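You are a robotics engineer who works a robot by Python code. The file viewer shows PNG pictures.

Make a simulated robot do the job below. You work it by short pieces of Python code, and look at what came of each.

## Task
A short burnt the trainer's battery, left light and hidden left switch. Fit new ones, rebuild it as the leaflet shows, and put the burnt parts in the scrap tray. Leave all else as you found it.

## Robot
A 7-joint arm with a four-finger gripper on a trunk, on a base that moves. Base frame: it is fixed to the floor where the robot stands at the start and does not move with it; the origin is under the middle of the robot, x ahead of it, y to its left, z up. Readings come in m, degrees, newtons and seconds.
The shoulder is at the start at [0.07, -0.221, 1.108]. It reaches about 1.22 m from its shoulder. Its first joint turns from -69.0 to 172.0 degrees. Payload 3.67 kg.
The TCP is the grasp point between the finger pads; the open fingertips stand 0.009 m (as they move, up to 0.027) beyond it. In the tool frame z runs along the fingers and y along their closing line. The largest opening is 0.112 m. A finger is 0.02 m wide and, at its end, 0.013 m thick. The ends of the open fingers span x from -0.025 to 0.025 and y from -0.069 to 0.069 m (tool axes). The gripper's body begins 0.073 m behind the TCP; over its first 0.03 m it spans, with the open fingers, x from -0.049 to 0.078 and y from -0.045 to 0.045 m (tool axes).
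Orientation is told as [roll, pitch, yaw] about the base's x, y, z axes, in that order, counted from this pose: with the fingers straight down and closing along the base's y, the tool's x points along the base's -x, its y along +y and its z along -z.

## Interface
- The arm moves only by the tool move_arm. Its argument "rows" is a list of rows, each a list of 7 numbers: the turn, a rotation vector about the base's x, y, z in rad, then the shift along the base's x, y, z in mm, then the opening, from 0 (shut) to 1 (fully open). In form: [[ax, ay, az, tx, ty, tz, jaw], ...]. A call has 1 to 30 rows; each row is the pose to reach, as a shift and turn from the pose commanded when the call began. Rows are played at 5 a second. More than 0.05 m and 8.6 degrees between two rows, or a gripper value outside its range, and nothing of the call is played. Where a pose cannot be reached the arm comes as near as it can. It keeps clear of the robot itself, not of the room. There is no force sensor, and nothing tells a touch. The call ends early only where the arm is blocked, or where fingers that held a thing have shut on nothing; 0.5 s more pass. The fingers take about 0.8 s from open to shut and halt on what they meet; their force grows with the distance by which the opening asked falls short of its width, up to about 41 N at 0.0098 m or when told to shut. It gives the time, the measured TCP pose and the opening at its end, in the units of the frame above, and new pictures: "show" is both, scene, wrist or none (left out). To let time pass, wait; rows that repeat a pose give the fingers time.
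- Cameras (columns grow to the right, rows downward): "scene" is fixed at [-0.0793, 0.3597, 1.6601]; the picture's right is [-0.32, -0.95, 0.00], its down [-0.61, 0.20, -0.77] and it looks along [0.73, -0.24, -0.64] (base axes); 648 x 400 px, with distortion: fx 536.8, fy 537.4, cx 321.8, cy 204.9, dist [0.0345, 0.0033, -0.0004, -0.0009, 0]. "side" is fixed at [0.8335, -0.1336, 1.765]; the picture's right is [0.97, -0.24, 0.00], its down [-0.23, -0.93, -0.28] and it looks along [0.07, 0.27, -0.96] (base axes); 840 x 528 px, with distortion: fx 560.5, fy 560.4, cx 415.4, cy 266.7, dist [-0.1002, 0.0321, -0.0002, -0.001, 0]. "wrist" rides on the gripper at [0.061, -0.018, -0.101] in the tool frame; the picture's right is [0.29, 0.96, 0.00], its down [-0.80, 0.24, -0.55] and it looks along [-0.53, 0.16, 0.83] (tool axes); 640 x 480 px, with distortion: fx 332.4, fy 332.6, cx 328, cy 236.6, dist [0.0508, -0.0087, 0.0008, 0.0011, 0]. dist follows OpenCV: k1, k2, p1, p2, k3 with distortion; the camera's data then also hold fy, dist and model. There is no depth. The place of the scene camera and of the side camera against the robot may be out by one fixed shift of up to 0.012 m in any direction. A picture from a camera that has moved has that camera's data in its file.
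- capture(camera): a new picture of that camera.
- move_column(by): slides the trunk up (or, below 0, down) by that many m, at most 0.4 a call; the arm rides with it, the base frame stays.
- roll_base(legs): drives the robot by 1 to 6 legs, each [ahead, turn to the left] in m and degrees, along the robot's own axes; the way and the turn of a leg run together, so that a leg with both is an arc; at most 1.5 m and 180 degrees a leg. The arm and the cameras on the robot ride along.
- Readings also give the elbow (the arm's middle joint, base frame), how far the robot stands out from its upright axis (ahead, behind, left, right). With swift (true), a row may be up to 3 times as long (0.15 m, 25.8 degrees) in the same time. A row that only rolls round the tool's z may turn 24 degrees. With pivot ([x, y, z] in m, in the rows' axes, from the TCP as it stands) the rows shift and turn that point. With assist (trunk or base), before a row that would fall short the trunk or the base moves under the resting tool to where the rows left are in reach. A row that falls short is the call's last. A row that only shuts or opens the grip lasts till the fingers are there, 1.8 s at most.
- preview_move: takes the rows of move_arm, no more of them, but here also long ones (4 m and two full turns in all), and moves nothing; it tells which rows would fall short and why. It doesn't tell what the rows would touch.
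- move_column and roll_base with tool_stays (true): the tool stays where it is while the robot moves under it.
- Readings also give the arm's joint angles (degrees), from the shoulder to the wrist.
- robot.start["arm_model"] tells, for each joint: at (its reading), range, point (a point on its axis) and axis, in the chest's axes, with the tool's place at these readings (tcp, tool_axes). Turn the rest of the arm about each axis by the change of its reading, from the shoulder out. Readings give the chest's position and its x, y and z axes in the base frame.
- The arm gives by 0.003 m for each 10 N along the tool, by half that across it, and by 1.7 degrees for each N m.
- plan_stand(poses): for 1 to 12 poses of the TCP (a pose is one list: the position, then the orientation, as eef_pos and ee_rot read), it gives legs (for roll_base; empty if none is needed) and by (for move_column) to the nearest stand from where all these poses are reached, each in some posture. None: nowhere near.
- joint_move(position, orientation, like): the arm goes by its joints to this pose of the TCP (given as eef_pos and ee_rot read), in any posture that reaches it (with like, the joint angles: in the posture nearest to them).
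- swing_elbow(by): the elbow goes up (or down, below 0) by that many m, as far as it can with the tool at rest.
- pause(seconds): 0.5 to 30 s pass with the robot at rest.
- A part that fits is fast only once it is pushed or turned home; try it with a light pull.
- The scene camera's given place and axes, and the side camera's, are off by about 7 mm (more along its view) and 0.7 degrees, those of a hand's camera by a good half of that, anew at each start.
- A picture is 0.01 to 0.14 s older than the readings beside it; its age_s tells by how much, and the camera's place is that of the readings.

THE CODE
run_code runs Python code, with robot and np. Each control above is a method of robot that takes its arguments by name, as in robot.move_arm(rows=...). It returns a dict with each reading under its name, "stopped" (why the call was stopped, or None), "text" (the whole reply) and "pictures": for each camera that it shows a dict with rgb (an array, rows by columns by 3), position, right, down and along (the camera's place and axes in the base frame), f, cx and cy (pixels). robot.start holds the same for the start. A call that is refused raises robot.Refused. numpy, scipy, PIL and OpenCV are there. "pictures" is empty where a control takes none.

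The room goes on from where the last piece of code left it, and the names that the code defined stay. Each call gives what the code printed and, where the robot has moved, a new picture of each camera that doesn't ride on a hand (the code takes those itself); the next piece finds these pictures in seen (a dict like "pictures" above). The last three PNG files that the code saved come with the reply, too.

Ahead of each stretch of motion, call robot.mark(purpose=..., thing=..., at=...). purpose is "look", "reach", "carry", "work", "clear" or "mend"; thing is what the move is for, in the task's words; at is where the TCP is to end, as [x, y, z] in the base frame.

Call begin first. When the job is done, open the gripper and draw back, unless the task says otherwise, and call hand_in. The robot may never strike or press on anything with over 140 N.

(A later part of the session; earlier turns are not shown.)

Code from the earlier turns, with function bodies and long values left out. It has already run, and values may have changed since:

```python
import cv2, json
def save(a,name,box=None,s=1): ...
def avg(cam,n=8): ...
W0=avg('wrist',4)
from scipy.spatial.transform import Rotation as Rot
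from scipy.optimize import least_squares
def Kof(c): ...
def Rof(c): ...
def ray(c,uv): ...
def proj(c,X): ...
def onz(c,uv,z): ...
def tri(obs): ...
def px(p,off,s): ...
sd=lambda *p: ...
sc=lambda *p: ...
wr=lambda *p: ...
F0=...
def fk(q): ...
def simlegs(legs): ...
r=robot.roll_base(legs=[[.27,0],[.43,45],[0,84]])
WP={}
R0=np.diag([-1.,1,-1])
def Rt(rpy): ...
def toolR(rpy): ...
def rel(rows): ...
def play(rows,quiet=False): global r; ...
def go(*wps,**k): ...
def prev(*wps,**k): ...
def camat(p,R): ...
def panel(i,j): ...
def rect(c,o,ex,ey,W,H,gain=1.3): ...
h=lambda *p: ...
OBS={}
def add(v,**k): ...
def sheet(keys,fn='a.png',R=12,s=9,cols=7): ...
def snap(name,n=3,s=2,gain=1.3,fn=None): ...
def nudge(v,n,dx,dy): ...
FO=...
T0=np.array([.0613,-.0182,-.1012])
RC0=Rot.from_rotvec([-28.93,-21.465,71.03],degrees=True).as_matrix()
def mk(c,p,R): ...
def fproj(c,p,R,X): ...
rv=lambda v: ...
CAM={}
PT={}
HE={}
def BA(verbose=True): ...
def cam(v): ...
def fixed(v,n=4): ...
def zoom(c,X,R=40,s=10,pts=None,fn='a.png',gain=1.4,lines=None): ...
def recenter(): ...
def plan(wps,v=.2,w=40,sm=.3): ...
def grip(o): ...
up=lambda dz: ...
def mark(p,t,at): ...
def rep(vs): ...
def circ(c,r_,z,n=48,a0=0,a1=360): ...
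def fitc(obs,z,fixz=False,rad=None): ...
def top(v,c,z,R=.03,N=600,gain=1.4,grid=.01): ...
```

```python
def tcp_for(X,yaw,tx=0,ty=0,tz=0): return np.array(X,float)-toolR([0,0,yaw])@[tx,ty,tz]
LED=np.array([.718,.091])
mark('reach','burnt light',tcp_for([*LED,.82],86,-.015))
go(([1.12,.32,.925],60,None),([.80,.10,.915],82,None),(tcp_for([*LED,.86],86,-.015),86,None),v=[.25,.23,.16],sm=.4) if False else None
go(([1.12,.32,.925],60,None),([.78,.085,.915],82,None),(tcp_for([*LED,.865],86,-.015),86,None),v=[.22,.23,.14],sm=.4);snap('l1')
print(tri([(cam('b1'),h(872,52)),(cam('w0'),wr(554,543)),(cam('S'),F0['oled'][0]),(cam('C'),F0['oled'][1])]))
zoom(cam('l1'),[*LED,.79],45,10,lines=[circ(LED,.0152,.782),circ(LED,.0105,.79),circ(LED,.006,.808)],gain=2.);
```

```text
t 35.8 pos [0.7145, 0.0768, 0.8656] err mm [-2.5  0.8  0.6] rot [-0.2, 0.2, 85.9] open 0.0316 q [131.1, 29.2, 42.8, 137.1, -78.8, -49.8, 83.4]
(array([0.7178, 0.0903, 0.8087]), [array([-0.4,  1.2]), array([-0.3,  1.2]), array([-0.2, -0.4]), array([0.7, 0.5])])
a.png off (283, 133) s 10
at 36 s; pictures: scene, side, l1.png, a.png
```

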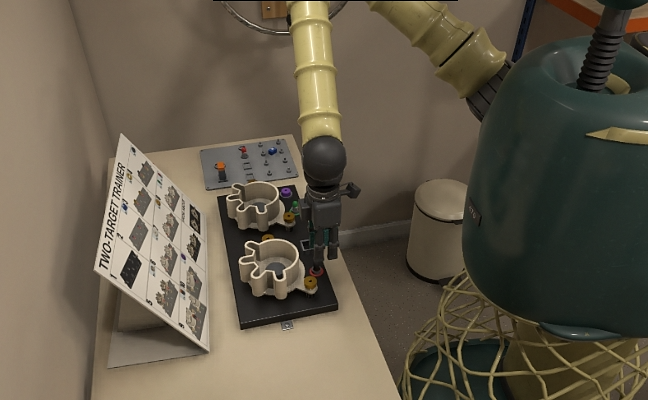

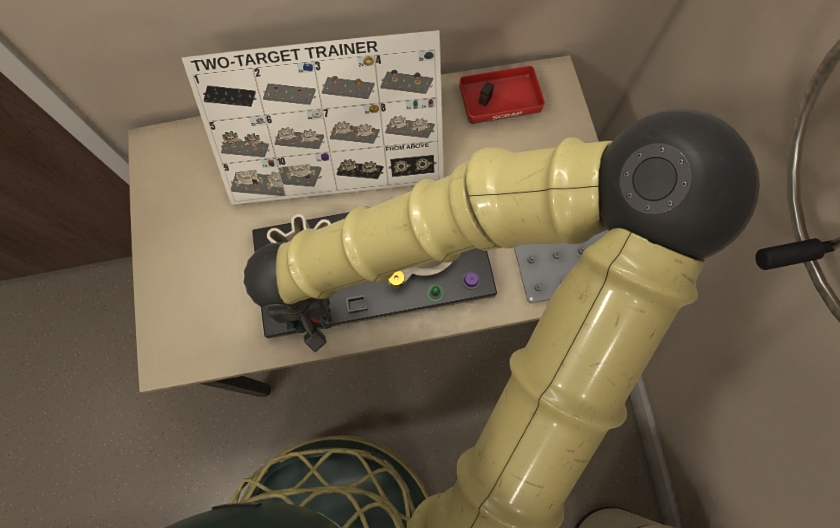

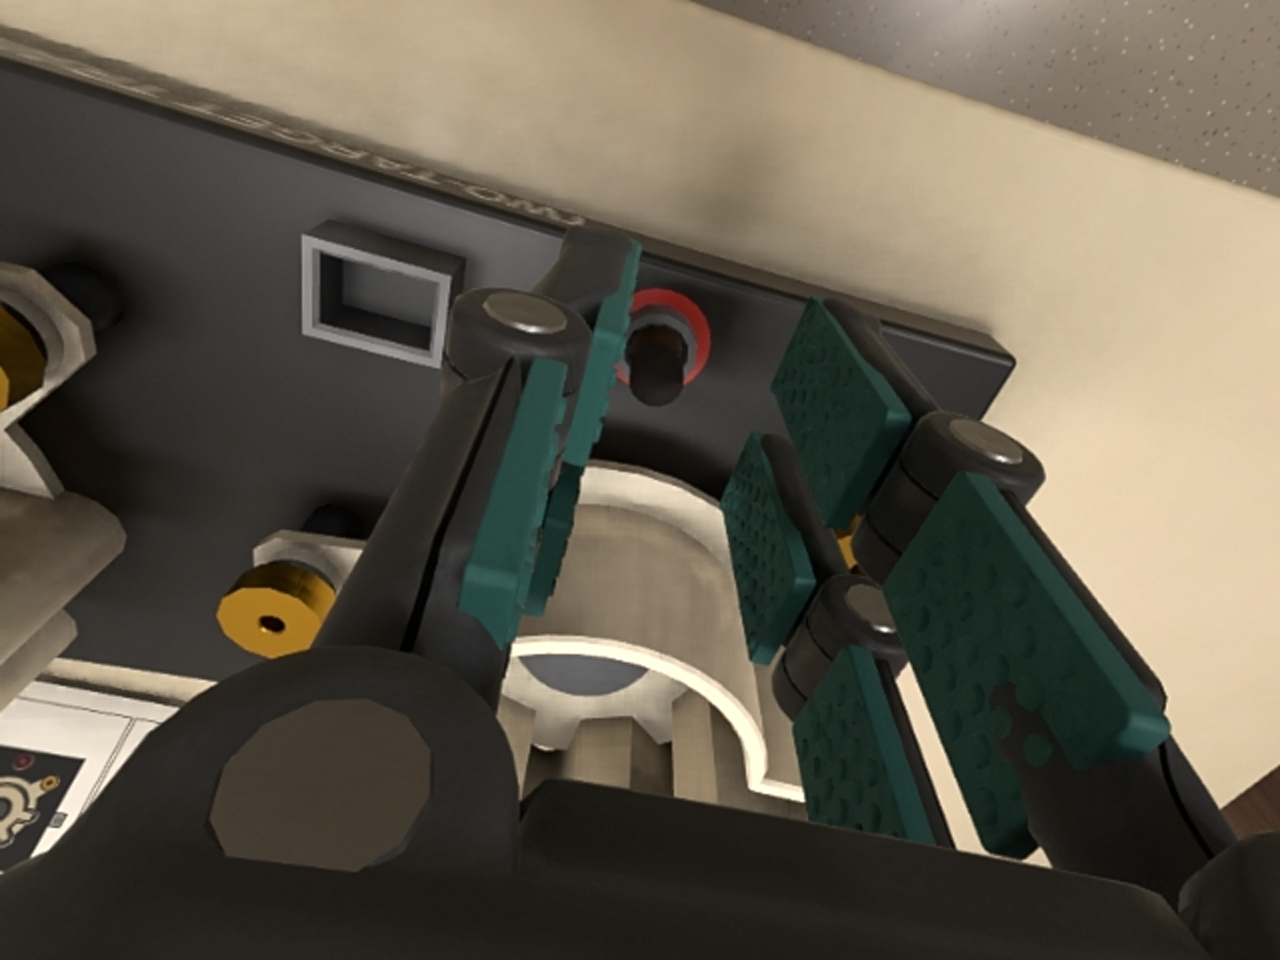

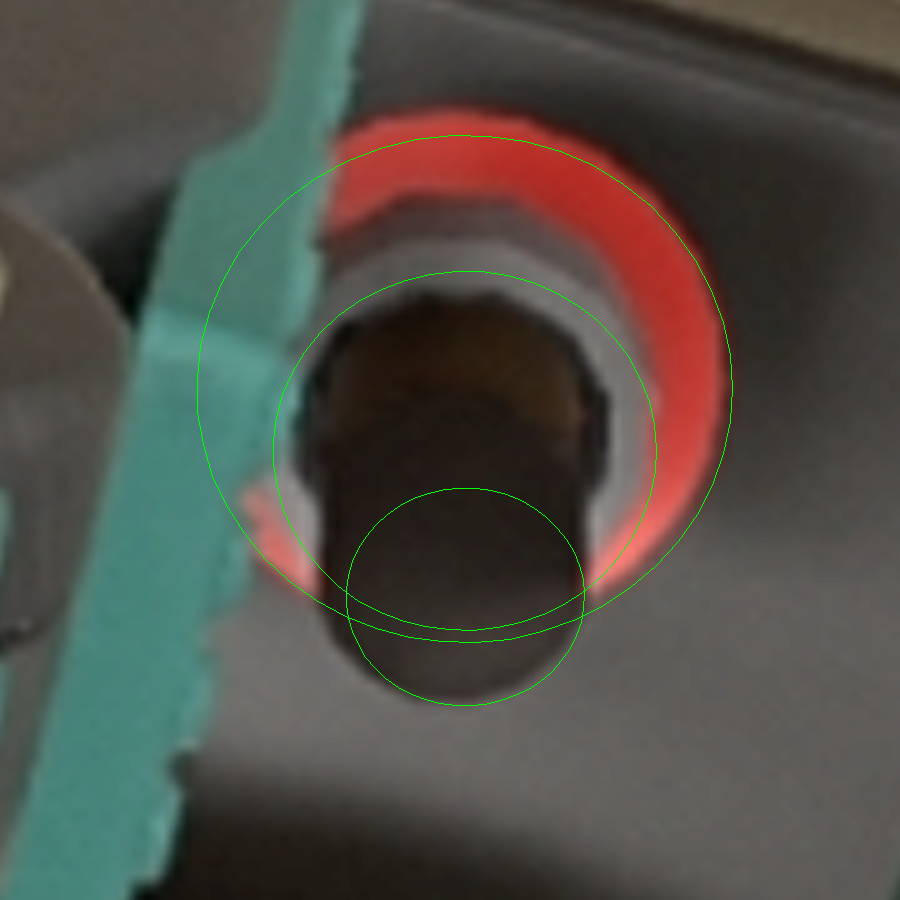

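```python
add('l1',hFR=(302,235),hFL=(452,275),hBL=(440,366),nutL2=(271,625),bFL=(1015,363))
OBS.pop(('t2','trFL'));OBS.pop(('t2','trFR'))
FO+=[(.0316,1,0,(811,298)),(.0316,1,1,(771,384)),(.0316,1,2,(753,433)),(.0316,1,3,(720,502)),(.0316,-1,0,(642,244))]
BA(['hFL','hFR','hBL','nutL1','nutL2','bFL'])
RING={'b1':[(805,58),(842,110),(900,45),(878,96),(822,15)],'b2':[(630,0),(693,57),(753,0),(650,40),(733,40)],'b3':[(706,0),(775,61),(863,0),(730,42),(830,42)],'b4':[(687,0),(745,57),(815,0)]}
z2=lambda pts,off,s:[(2*off[0]+(x+.5)*2/s-.5,2*off[1]+(y+.5)*2/s-.5) for x,y in pts]
RING['l1']=z2([(340,135),(455,107),(620,160),(725,370),(680,515),(600,590),(320,592),(245,510)],(283,133),10)
fitc(RING,.781)
fitc({'l1':z2([(455,292),(608,430),(298,430),(345,325),(570,335),(592,500)],(283,133),10),'b1':z2([(225,320),(360,172),(290,195),(320,437),(255,400),(420,190)],(387,-10),8)},.789);
```

```text
dt [-5.9559 -4.3885  6.5285] [0.3864 0.3333 0.5967] dr [0.1062 0.3086 0.1037] off [-0.3829  0.4955  0.023 ] ab [-0.2391  0.2878  0.5401] ztip [0.0316, 0.06, 0.1119] [0.0267 0.024  0.0083]
[('finger rms', 0.689240582753697)]
bFL [0.6162 0.0762 0.7807] [0.5 0.5 1.1]
hBL [0.7741 0.1049 0.7962] [0.5 0.5 1.4]
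hFL [0.7721 0.0792 0.7978] [0.4 0.4 1.3]
hFR [0.8058 0.077  0.7996] [0.6 0.4 1.3]
nutL1 [0.6545 0.1246 0.8269] [0.7 0.6 1.4]
nutL2 [0.8082 0.178  0.8273] [0.4 0.5 0.9]
c [0.718  0.0914] r 0.0154 z 0.7813 res [-0.4  0.   0.3  0.6  0.1 -0.1 -0.4 -0.5 -0.1  0.   0.   0.6  0.2  0.5  0.6 -0.2 -0.2 -0.4  0.2  0.2  0.  -0.4 -0.2  0.   0.2 -0.6]
c [0.7184 0.0908] r 0.0086 z 0.7918 res [-0.  -0.2 -0.   0.3  0.1 -0.3 -0.1 -0.1 -0.1  0.4 -0.4  0.5]
at 36 s; pictures: none, as the robot has not moved
```

```python
recenter();LED=np.array([.7182,.091])
go((tcp_for([*LED,.822],86,-.015),86,None),v=.07);snap('l2',s=1);grip(.006);snap('l3',s=1.5,gain=1.8)
mark('work','burnt light',up(.03))
go((up(.03),None,None),v=.04);snap('l4',gain=1.8);
```

```text
t 37.1 pos [0.7179, 0.0763, 0.8216] err mm [ 0.7  0.3 -0.4] rot [-0.2, 0.3, 85.9] open 0.0316 q [127.1, 27.6, 40.4, 136.8, -85.4, -47.2, 87.5]
t 39.0 pos [0.7179, 0.0765, 0.823] err mm [0.7 0.5 1. ] rot [0.1, 0.3, 86.1] open 0.0141 q [127.2, 27.9, 40.4, 136.8, -85.3, -47.1, 87.2]
t 40.8 pos [0.7169, 0.0757, 0.8536] err mm [-0.3 -0.3  1.6] rot [-0.1, 0.4, 85.9] open 0.0141 q [129.8, 29.2, 42.0, 137.3, -81.0, -49.2, 84.6]
at 41 s; pictures: scene, side, l2.png, l3.png, l4.png
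```

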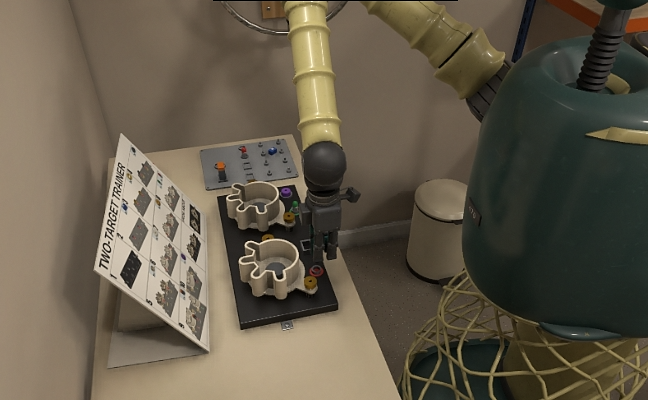

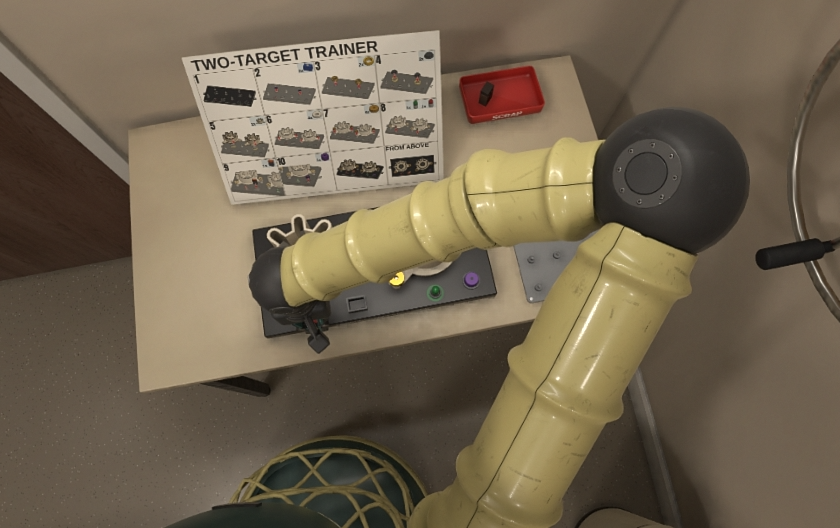

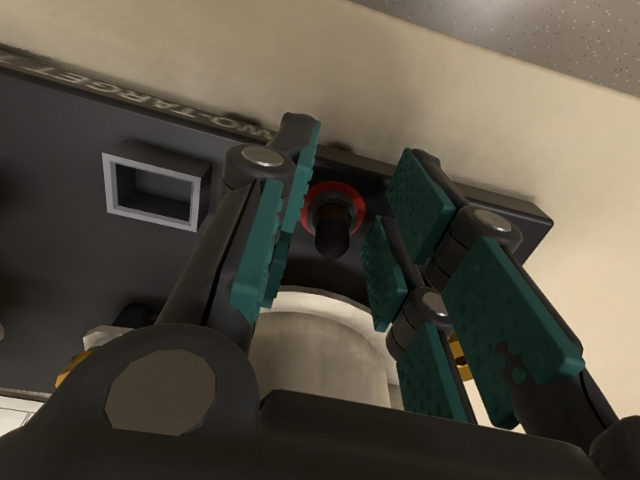

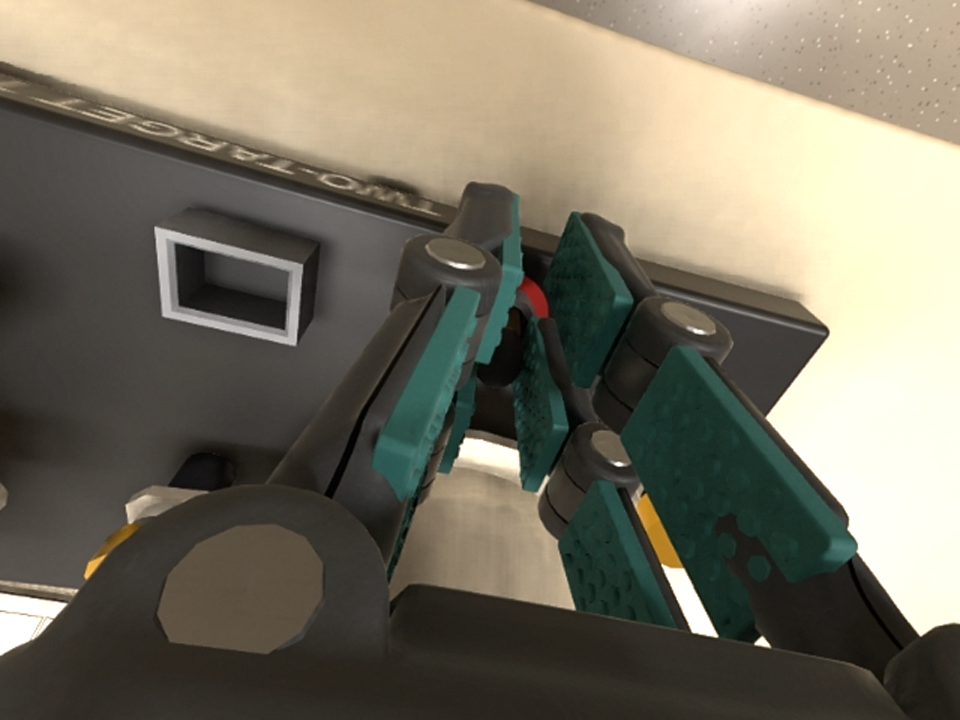

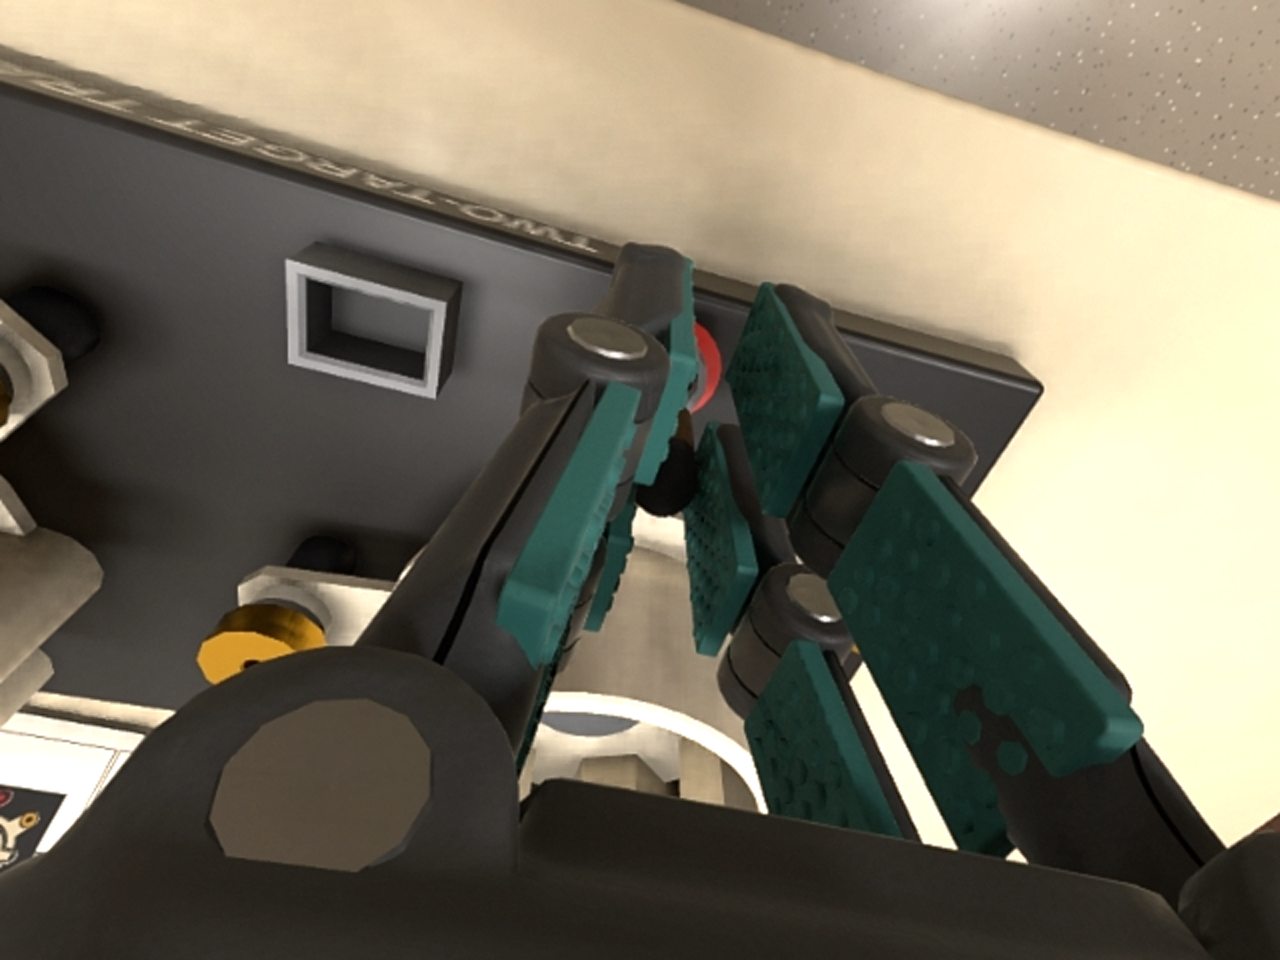

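```python
save(np.hstack([top('t3',(1.17,.45),.79,.1,700),top(fixed('S'),(1.17,.45),.79,.1,700)]),'a.png')
save(np.hstack([top('t1',(1.2,.09),.772,.1,800),top(CAM['S'],(1.2,.09),.772,.1,800)]),'b.png')
```

```text
at 41 s; pictures: a.png, b.png
```

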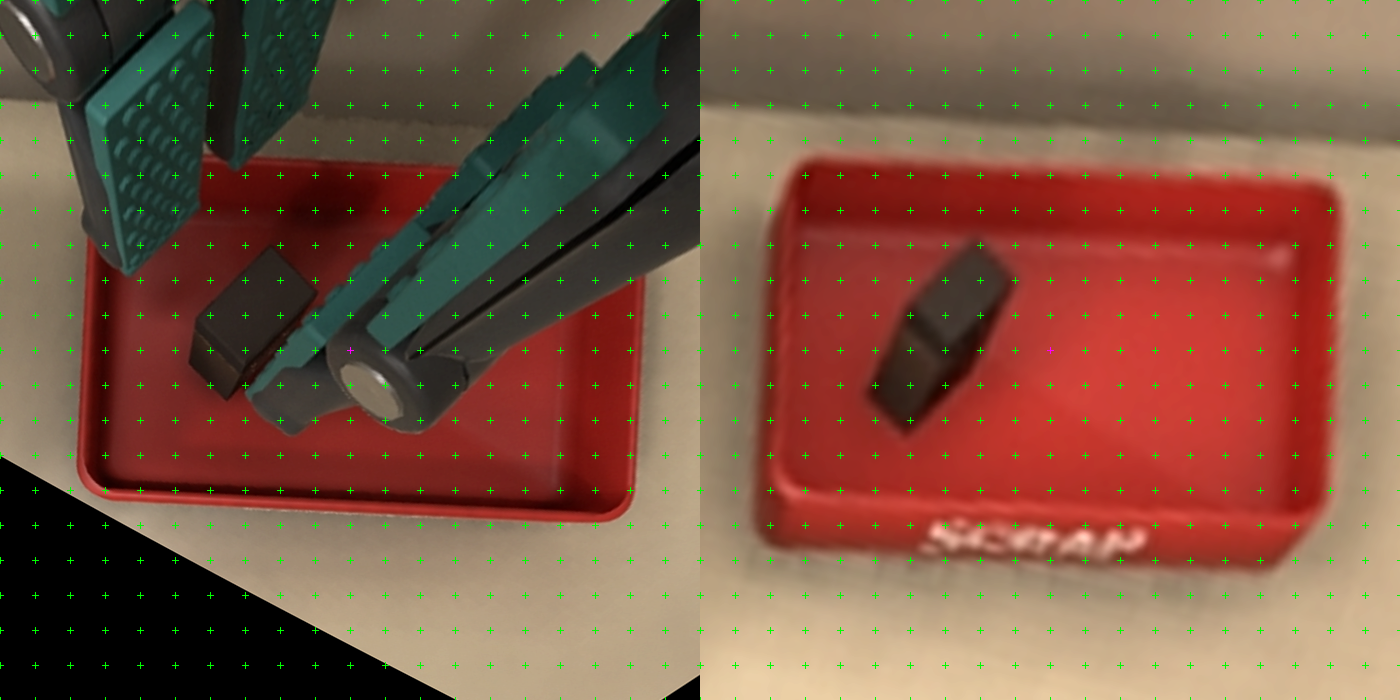

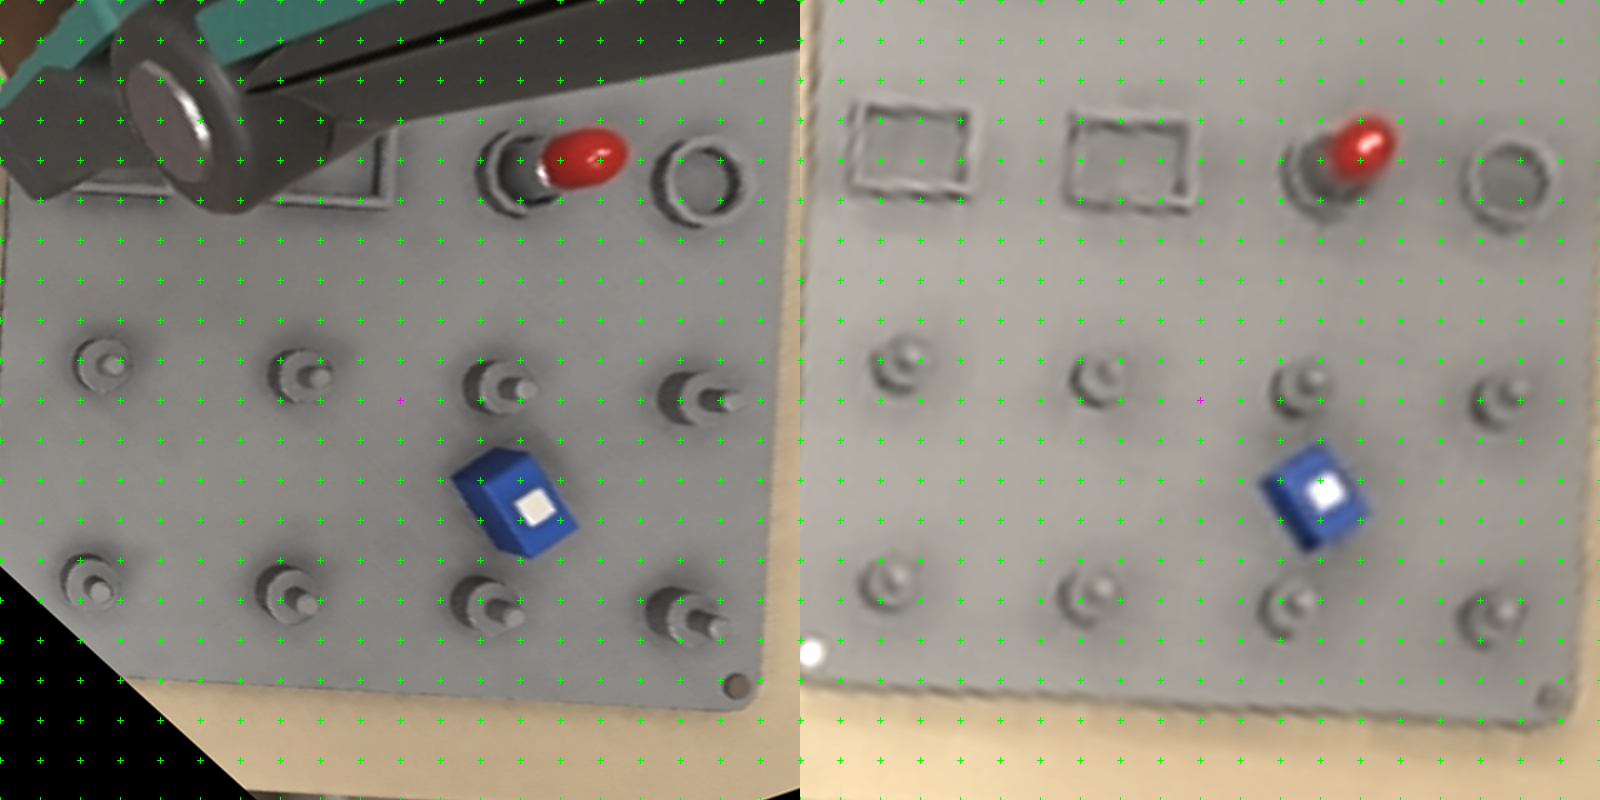

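```python
mark('carry','burnt light',[1.215,.46,.806])
go(([.725,.074,.92],None,None),([1.12,.27,.925],35,None),([1.213,.455,.865],8,None),([1.215,.46,.8058],5,None),v=[.16,.23,.22,.08],sm=.4)
mark('clear','burnt light',[1.215,.46,.86])
grip(.026);go(([1.215,.46,.86],None,None),v=.14);snap('t4',s=1)
TC=lambda:mk(W0,HE['T'],HE['RC'])
def onx(u,x):
    o,d=ray(TC(),h(*u));return o+d*(x-o[0])/d[0]
for u in [(984,441),(1044,472),(1015,438),(935,412),(880,322),(845,302),(811,298),(910,416),(524,312),(453,310),(970,475),(1160,735),(1160,685)]: print(u,onx(u,.025))
save(np.hstack([top('w1',(.72,.18),.859,.11,880,1.1),top(fixed('S'),(.72,.18),.859,.11,880,1.1)]),'a.png')
```

```text
t 45.9 pos [1.2141, 0.4608, 0.8046] err mm [-0.9  0.8 -1.2] rot [-0.1, 0.2, 5.4] open 0.0141 q [107.1, 35.5, 34.6, 54.4, -48.8, -65.2, 77.7]
t 47.2 pos [1.2138, 0.4611, 0.8051] err mm [-1.2  1.1 -0.7] rot [-0.1, 0.2, 4.9] open 0.026 q [107.2, 35.5, 34.5, 54.3, -48.6, -65.2, 78.0]
t 48.3 pos [1.2159, 0.46, 0.8619] err mm [0.9 0.  1.9] rot [-0.1, 0.2, 4.9] open 0.026 q [111.2, 36.0, 34.5, 55.3, -49.0, -68.6, 78.2]
(984, 441) [ 0.025   0.0307 -0.0196]
(1044, 472) [ 0.025   0.0368 -0.0242]
(1015, 438) [ 0.025   0.0372 -0.0157]
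(935, 412) [ 0.025   0.0258 -0.0143]
(880, 322) [0.025  0.0287 0.0217]
(845, 302) [0.025  0.0235 0.0283]
(811, 298) [0.025  0.0157 0.0241]
(910, 416) [ 0.025   0.0208 -0.018 ]
(524, 312) [ 0.025  -0.0296 -0.0192]
(453, 310) [ 0.025  -0.0366 -0.0243]
(970, 475) [ 0.025   0.0239 -0.0305]
(1160, 735) [ 0.025   0.0239 -0.0641]
(1160, 685) [ 0.025   0.0278 -0.0588]
at 48 s; pictures: scene, side, t4.png, a.png
```

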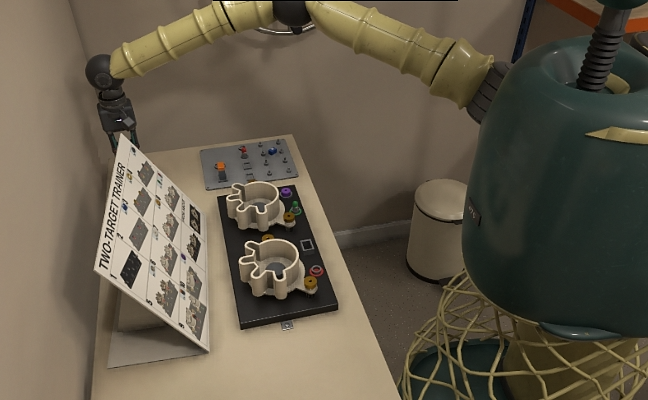

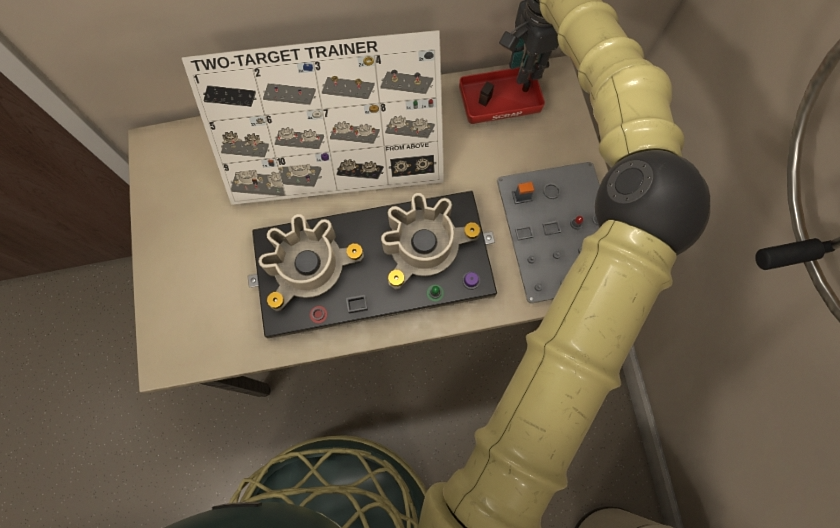

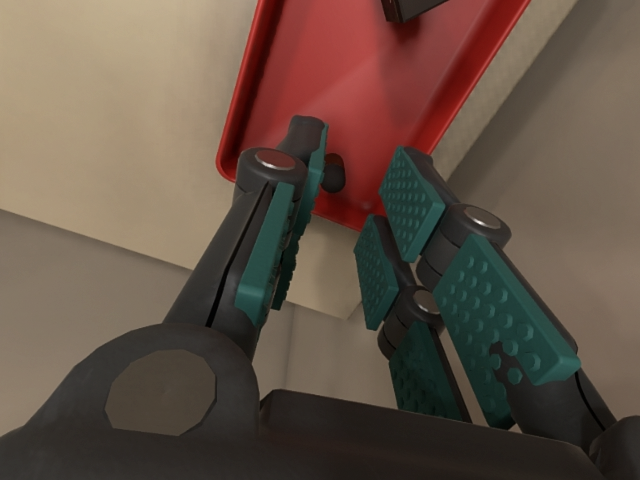

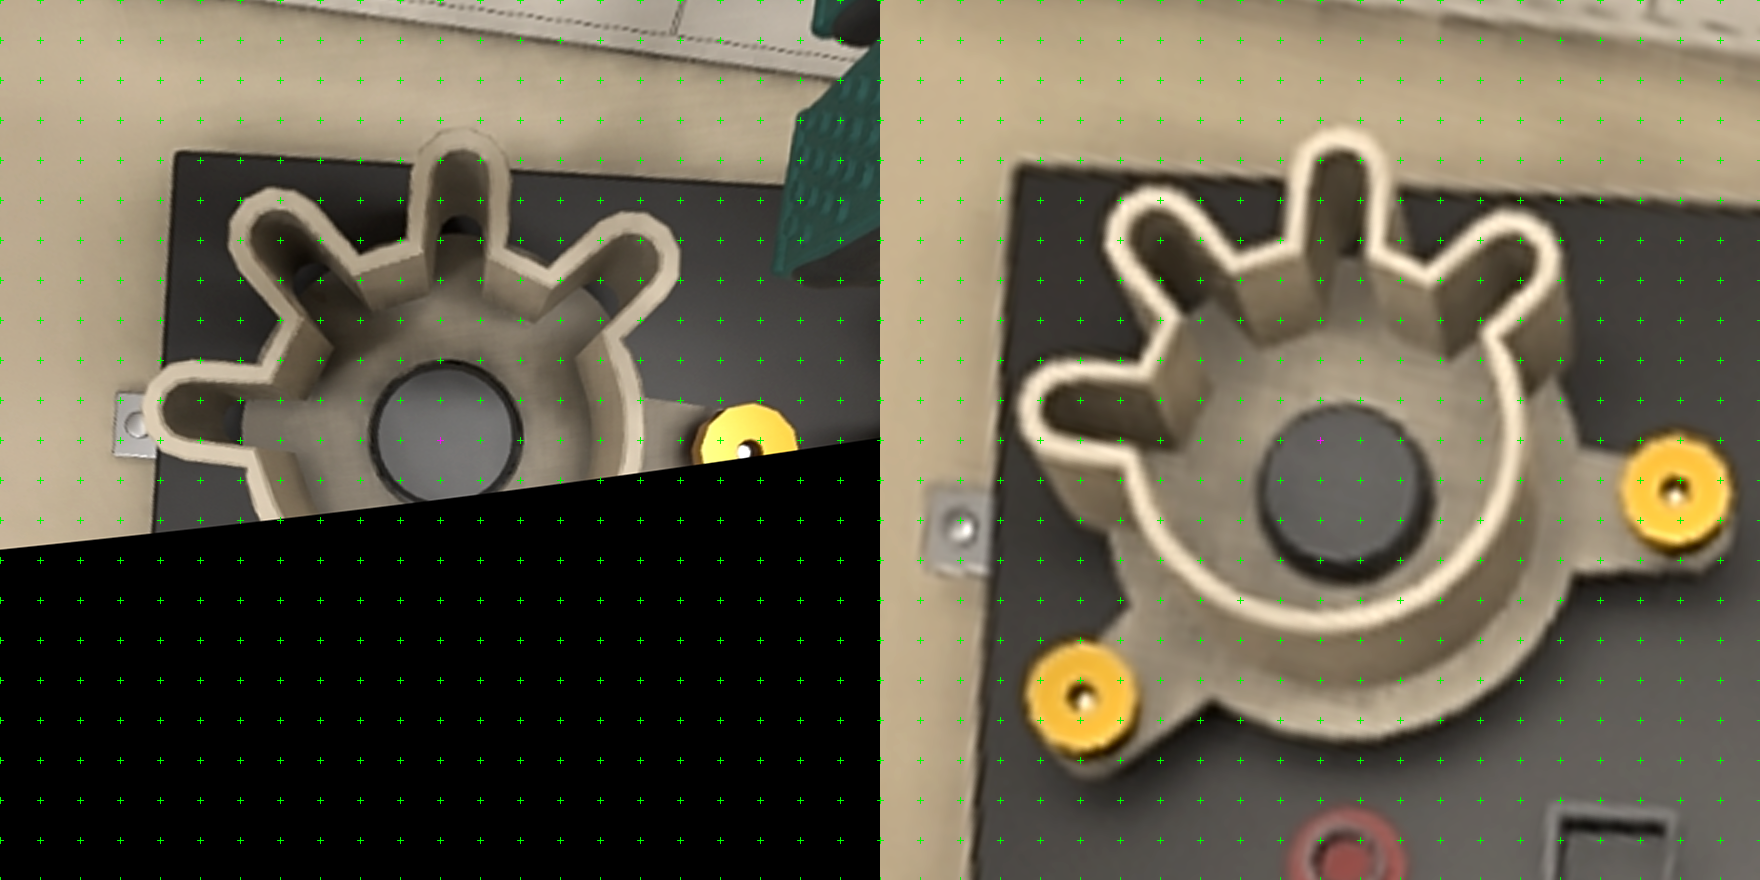

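```python
N1=PT['nutL1'][:2].copy()
mark('reach','front nut of the left housing',[*N1,.8455])
go(([1.15,.32,.925],15,None),([.72,.115,.92],50,.042),([*N1,.885],56.4,None),v=[.22,.23,.14],sm=.4);snap('n1');print(r['elbow'])
N2=PT['nutL2'][:2].copy()
def nl(N): return [circ(N,.0145,.8272),circ(N,.0145,.8165),circ(N,.012,.8155),circ(N,.012,.809)]
save(np.hstack([zoom(cam('n1'),[*N1,.82],50,8,lines=nl(N1),fn=None,gain=2.),zoom(cam('l1'),[*N2,.82],50,8,lines=nl(N2),fn=None,gain=2.)]),'a.png')
```

```text
t 52.6 pos [0.6541, 0.1255, 0.8844] err mm [-0.4  0.9 -0.6] rot [0.0, 0.2, 56.6] open 0.0425 q [132.0, 20.2, 45.2, 129.5, -69.5, -47.4, 109.2]
[0.9974, 0.0058, 1.4189]
at 53 s; pictures: scene, side, n1.png, a.png
```

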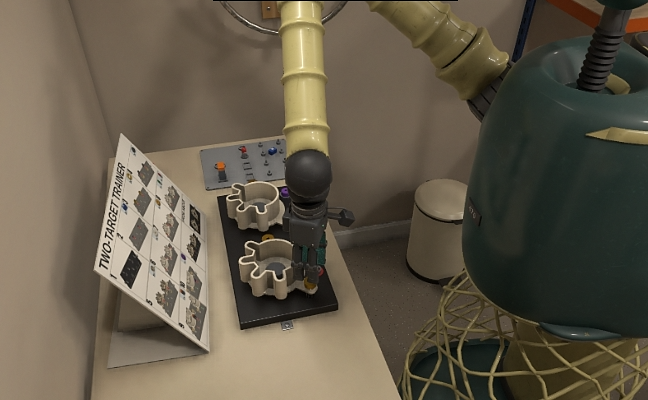

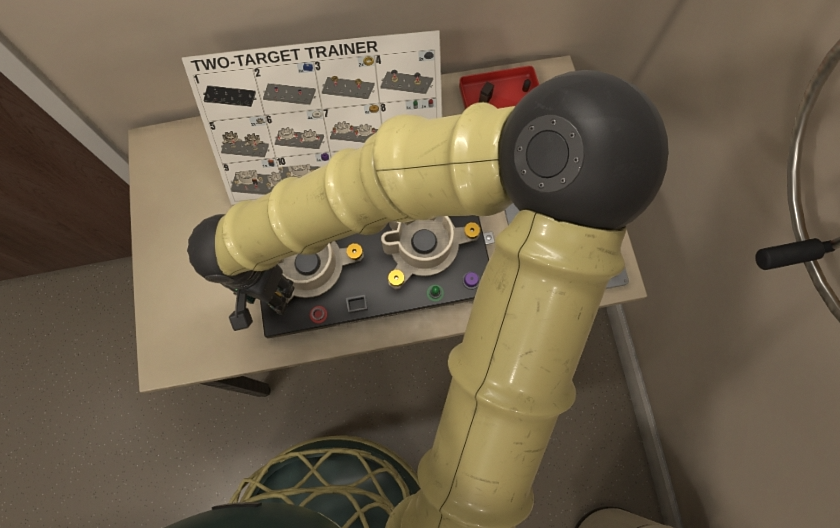

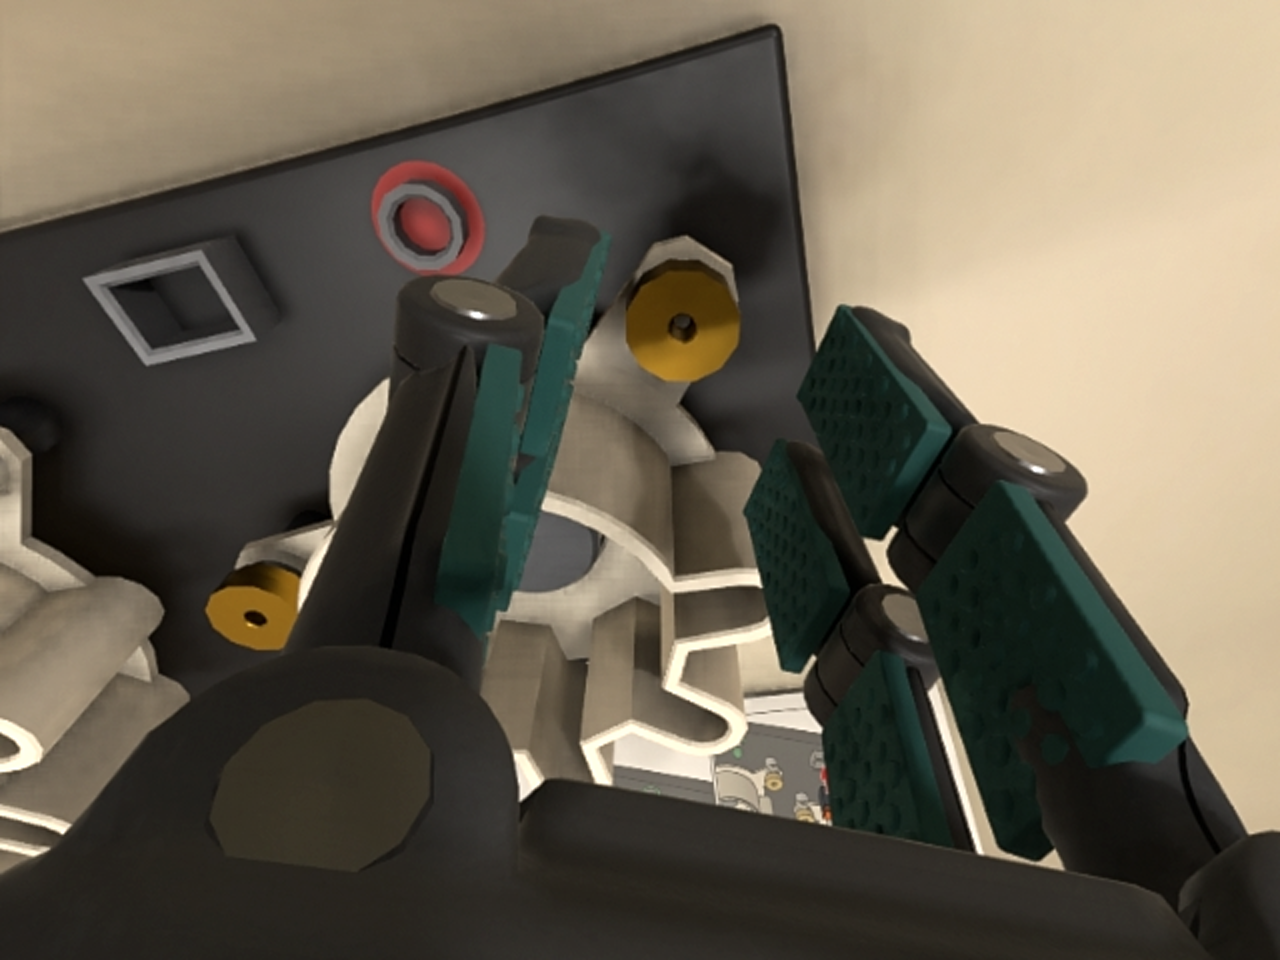

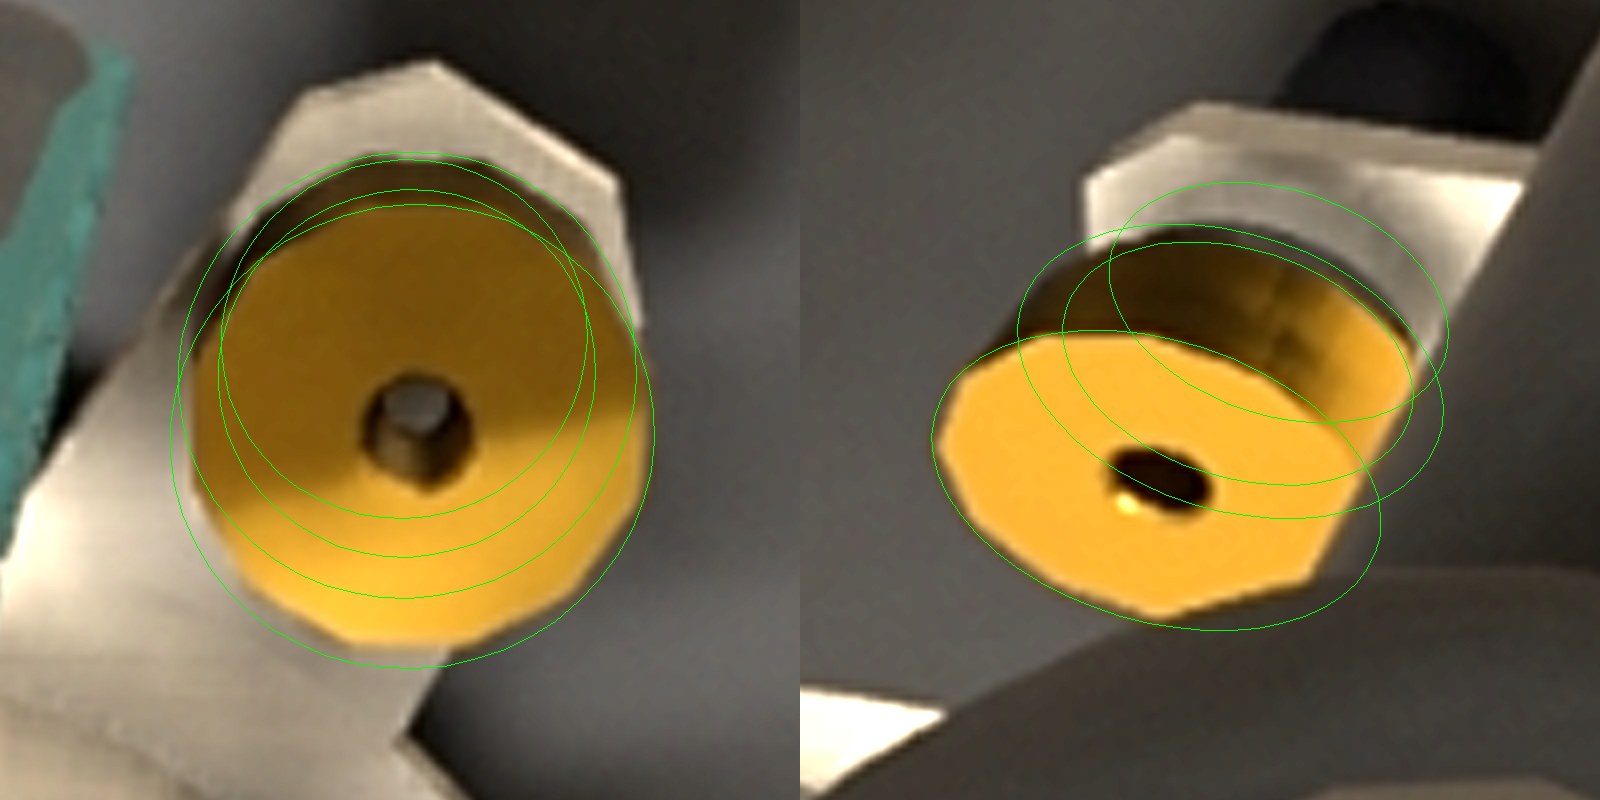

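```python
add('n1',nutL1=(683,327),nutL2=(256,618),hFR=(83,278),hFL=(201,249),hBL=(256,340),hBR=(147,365),bFL=(775,29));add('l1',hBR=(302,333))
add('l4',hFR=(286,259),hFL=(447,303),hBL=(436,399),hBR=(289,363),bFL=(1042,388))
BA(['hFL','hFR','hBL','hBR','nutL1','nutL2','bFL']);recenter()
N1=PT['nutL1'][:2].copy();N2=PT['nutL2'][:2].copy()
ZN=.8455
go(([*N1,ZN],56.4,.039),v=.07);grip(.020);snap('n2',s=1.5)
mark('work','front nut of the left housing',up(.005))
go((up(.005),None,None),v=.015);snap('n3',s=1.5);
def flow(a,b,pts):
    g=lambda v:cv2.cvtColor(WP[v]['rgb'],cv2.COLOR_RGB2GRAY);p=np.array(pts,'f4').reshape(-1,1,2)
    q,st,e=cv2.calcOpticalFlowPyrLK(g(a),g(b),p,None,winSize=(15,15),maxLevel=2);return (q-p).reshape(-1,2)
X=np.array([PT[k] for k in('hFL','hBL','bFL')]);c=cam('n2');print(flow('n2','n3',proj(c,X)),proj(c,X-[0,0,.005])-proj(c,X),flow('n2','n3',proj(c,PT['nutL1'])))
```

```text
dt [-5.7647 -4.5641  6.5567] [0.3641 0.3037 0.5854] dr [0.0543 0.2325 0.0689] off [0.0835 0.0102 0.1545] ab [-0.2076  0.2974  0.5828] ztip [0.0316, 0.06, 0.1119] [0.0268 0.024  0.0083]
[('b1', 'hBL', array([-0.2, -1. ])), ('l1', 'hBL', array([0.2, 1.1])), ('finger rms', 0.6923335577271189)]
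bFL [0.6159 0.0755 0.7808] [0.4 0.4 1. ]
hBL [0.7736 0.1046 0.7981] [0.4 0.4 1. ]
hBR [0.8079 0.1026 0.7981] [0.5 0.5 1. ]
hFL [0.7719 0.0791 0.7983] [0.4 0.4 0.9]
hFR [0.806  0.0771 0.7988] [0.5 0.4 1. ]
nutL1 [0.6543 0.1245 0.8268] [0.4 0.5 1. ]
nutL2 [0.8081 0.1782 0.8273] [0.4 0.5 0.8]
t 53.8 pos [0.6545, 0.1244, 0.8464] err mm [ 0.2 -0.1  0.9] rot [0.0, 0.2, 56.6] open 0.0399 q [129.3, 17.9, 42.7, 129.5, -74.0, -43.9, 112.6]
t 54.6 pos [0.6539, 0.1247, 0.8454] err mm [-0.4  0.2 -0.1] rot [0.2, 0.2, 56.8] open 0.0258 q [129.3, 17.9, 42.7, 129.4, -74.1, -43.8, 112.6]
t 55.5 pos [0.6539, 0.1247, 0.8454] err mm [-0.4  0.2 -5.1] rot [0.1, 0.3, 56.8] open 0.0258 q [129.3, 17.9, 42.7, 129.4, -73.9, -43.9, 112.4]
[[ 0.3441  0.0076]
 [ 0.1902 -0.1555]
 [ 0.1087  0.0992]] [[ 8.1321 -3.8399]
 [ 6.3907 -4.8488]
 [-2.1891 -0.1487]] [[ 0.1522 -0.0189]]
at 56 s; pictures: scene, side, n2.png, n3.png
```

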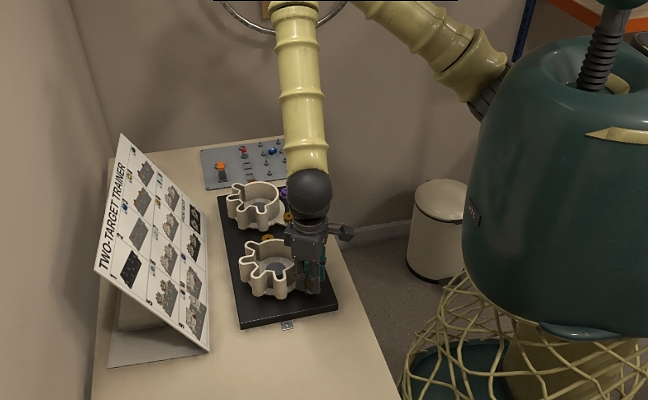

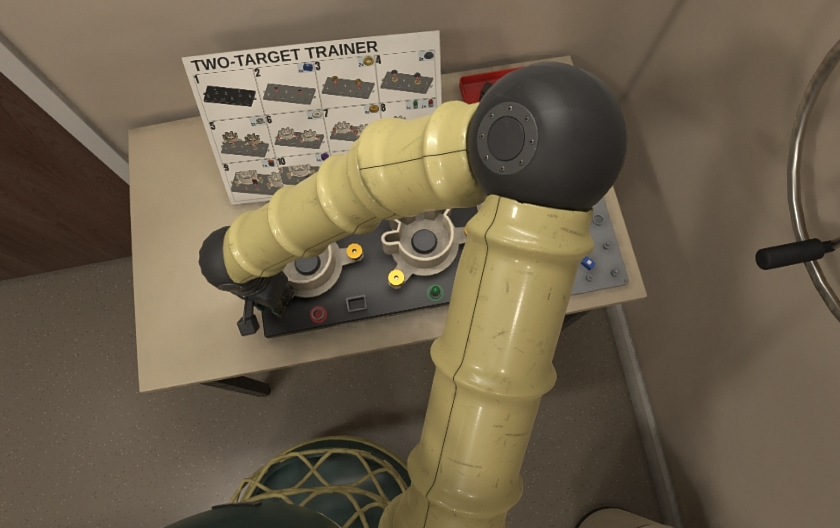

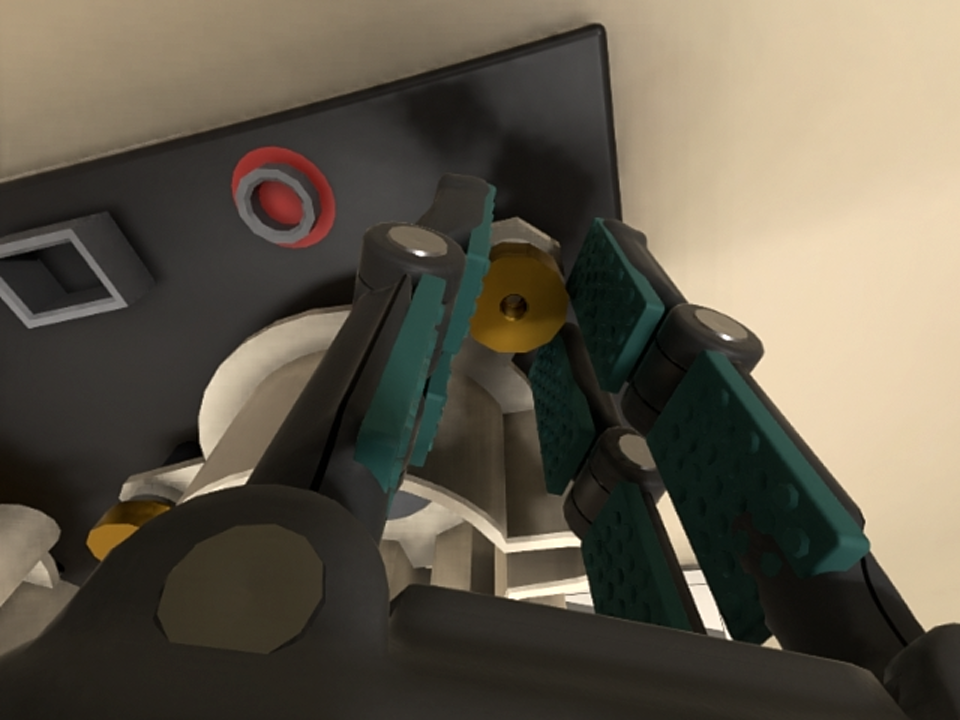

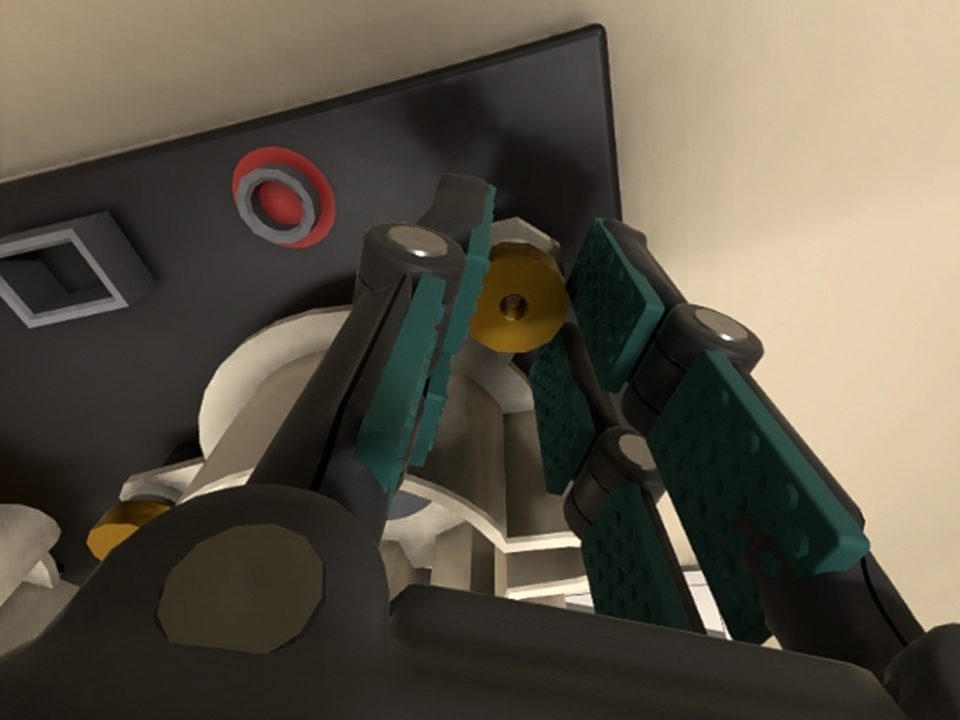

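```python
save(np.hstack([zoom(WP['b2'],h(430,270),70,6,fn=None,gain=2.5),zoom(WP['t1'],h(600,300),70,6,fn=None,gain=2.)]),'a.png')
save(np.hstack([zoom(WP['t1'],h(860,370),70,6,fn=None,gain=2.),zoom(WP['n3'],h(900,380),70,6,fn=None,gain=2.)]),'b.png')
print([(int(h(*u)[0]-70),int(h(*u)[1]-70)) for u in[(430,270),(600,300),(860,370),(900,380)]])
H=np.array([.7204,.183])
T=[]
for v in('b1','b4','n1','l1'):
    t=top(v,H,.859,.06,600,1.);cv2.circle(t,(300,300),250,(255,0,0),1);T.append(t)
save(np.vstack([np.hstack(T[:2]),np.hstack(T[2:])]),'c.png');print(r['text'])
```

```text
[(144, 64), (229, 79), (359, 114), (379, 119)]
clock: 55.5
eef_pos: [0.6539, 0.1247, 0.8454]
ee_rot: [0.1, 0.3, 56.8]
opening: 0.0258
joint angles: [129.3, 17.9, 42.7, 129.4, -73.9, -43.9, 112.4]
elbow: [0.9807, 0.03, 1.4039]
joints allow a turn about the tool's z of: [120.0, -290.0]
trunk travel left (down, up): [-0.556, 0.284]
robot x, y, heading: [0.5546, -0.3822, 80.6]
stands out: [0.584, 0.28, 0.3, 0.447]
chest position: [0.5538, -0.3835, 1.1085]
chest axes: [[0.1613, 0.9869, -0.0006], [-0.9869, 0.1613, 0.0003], [0.0004, 0.0005, 1.0]]
at 56 s; pictures: a.png, b.png, c.png
```

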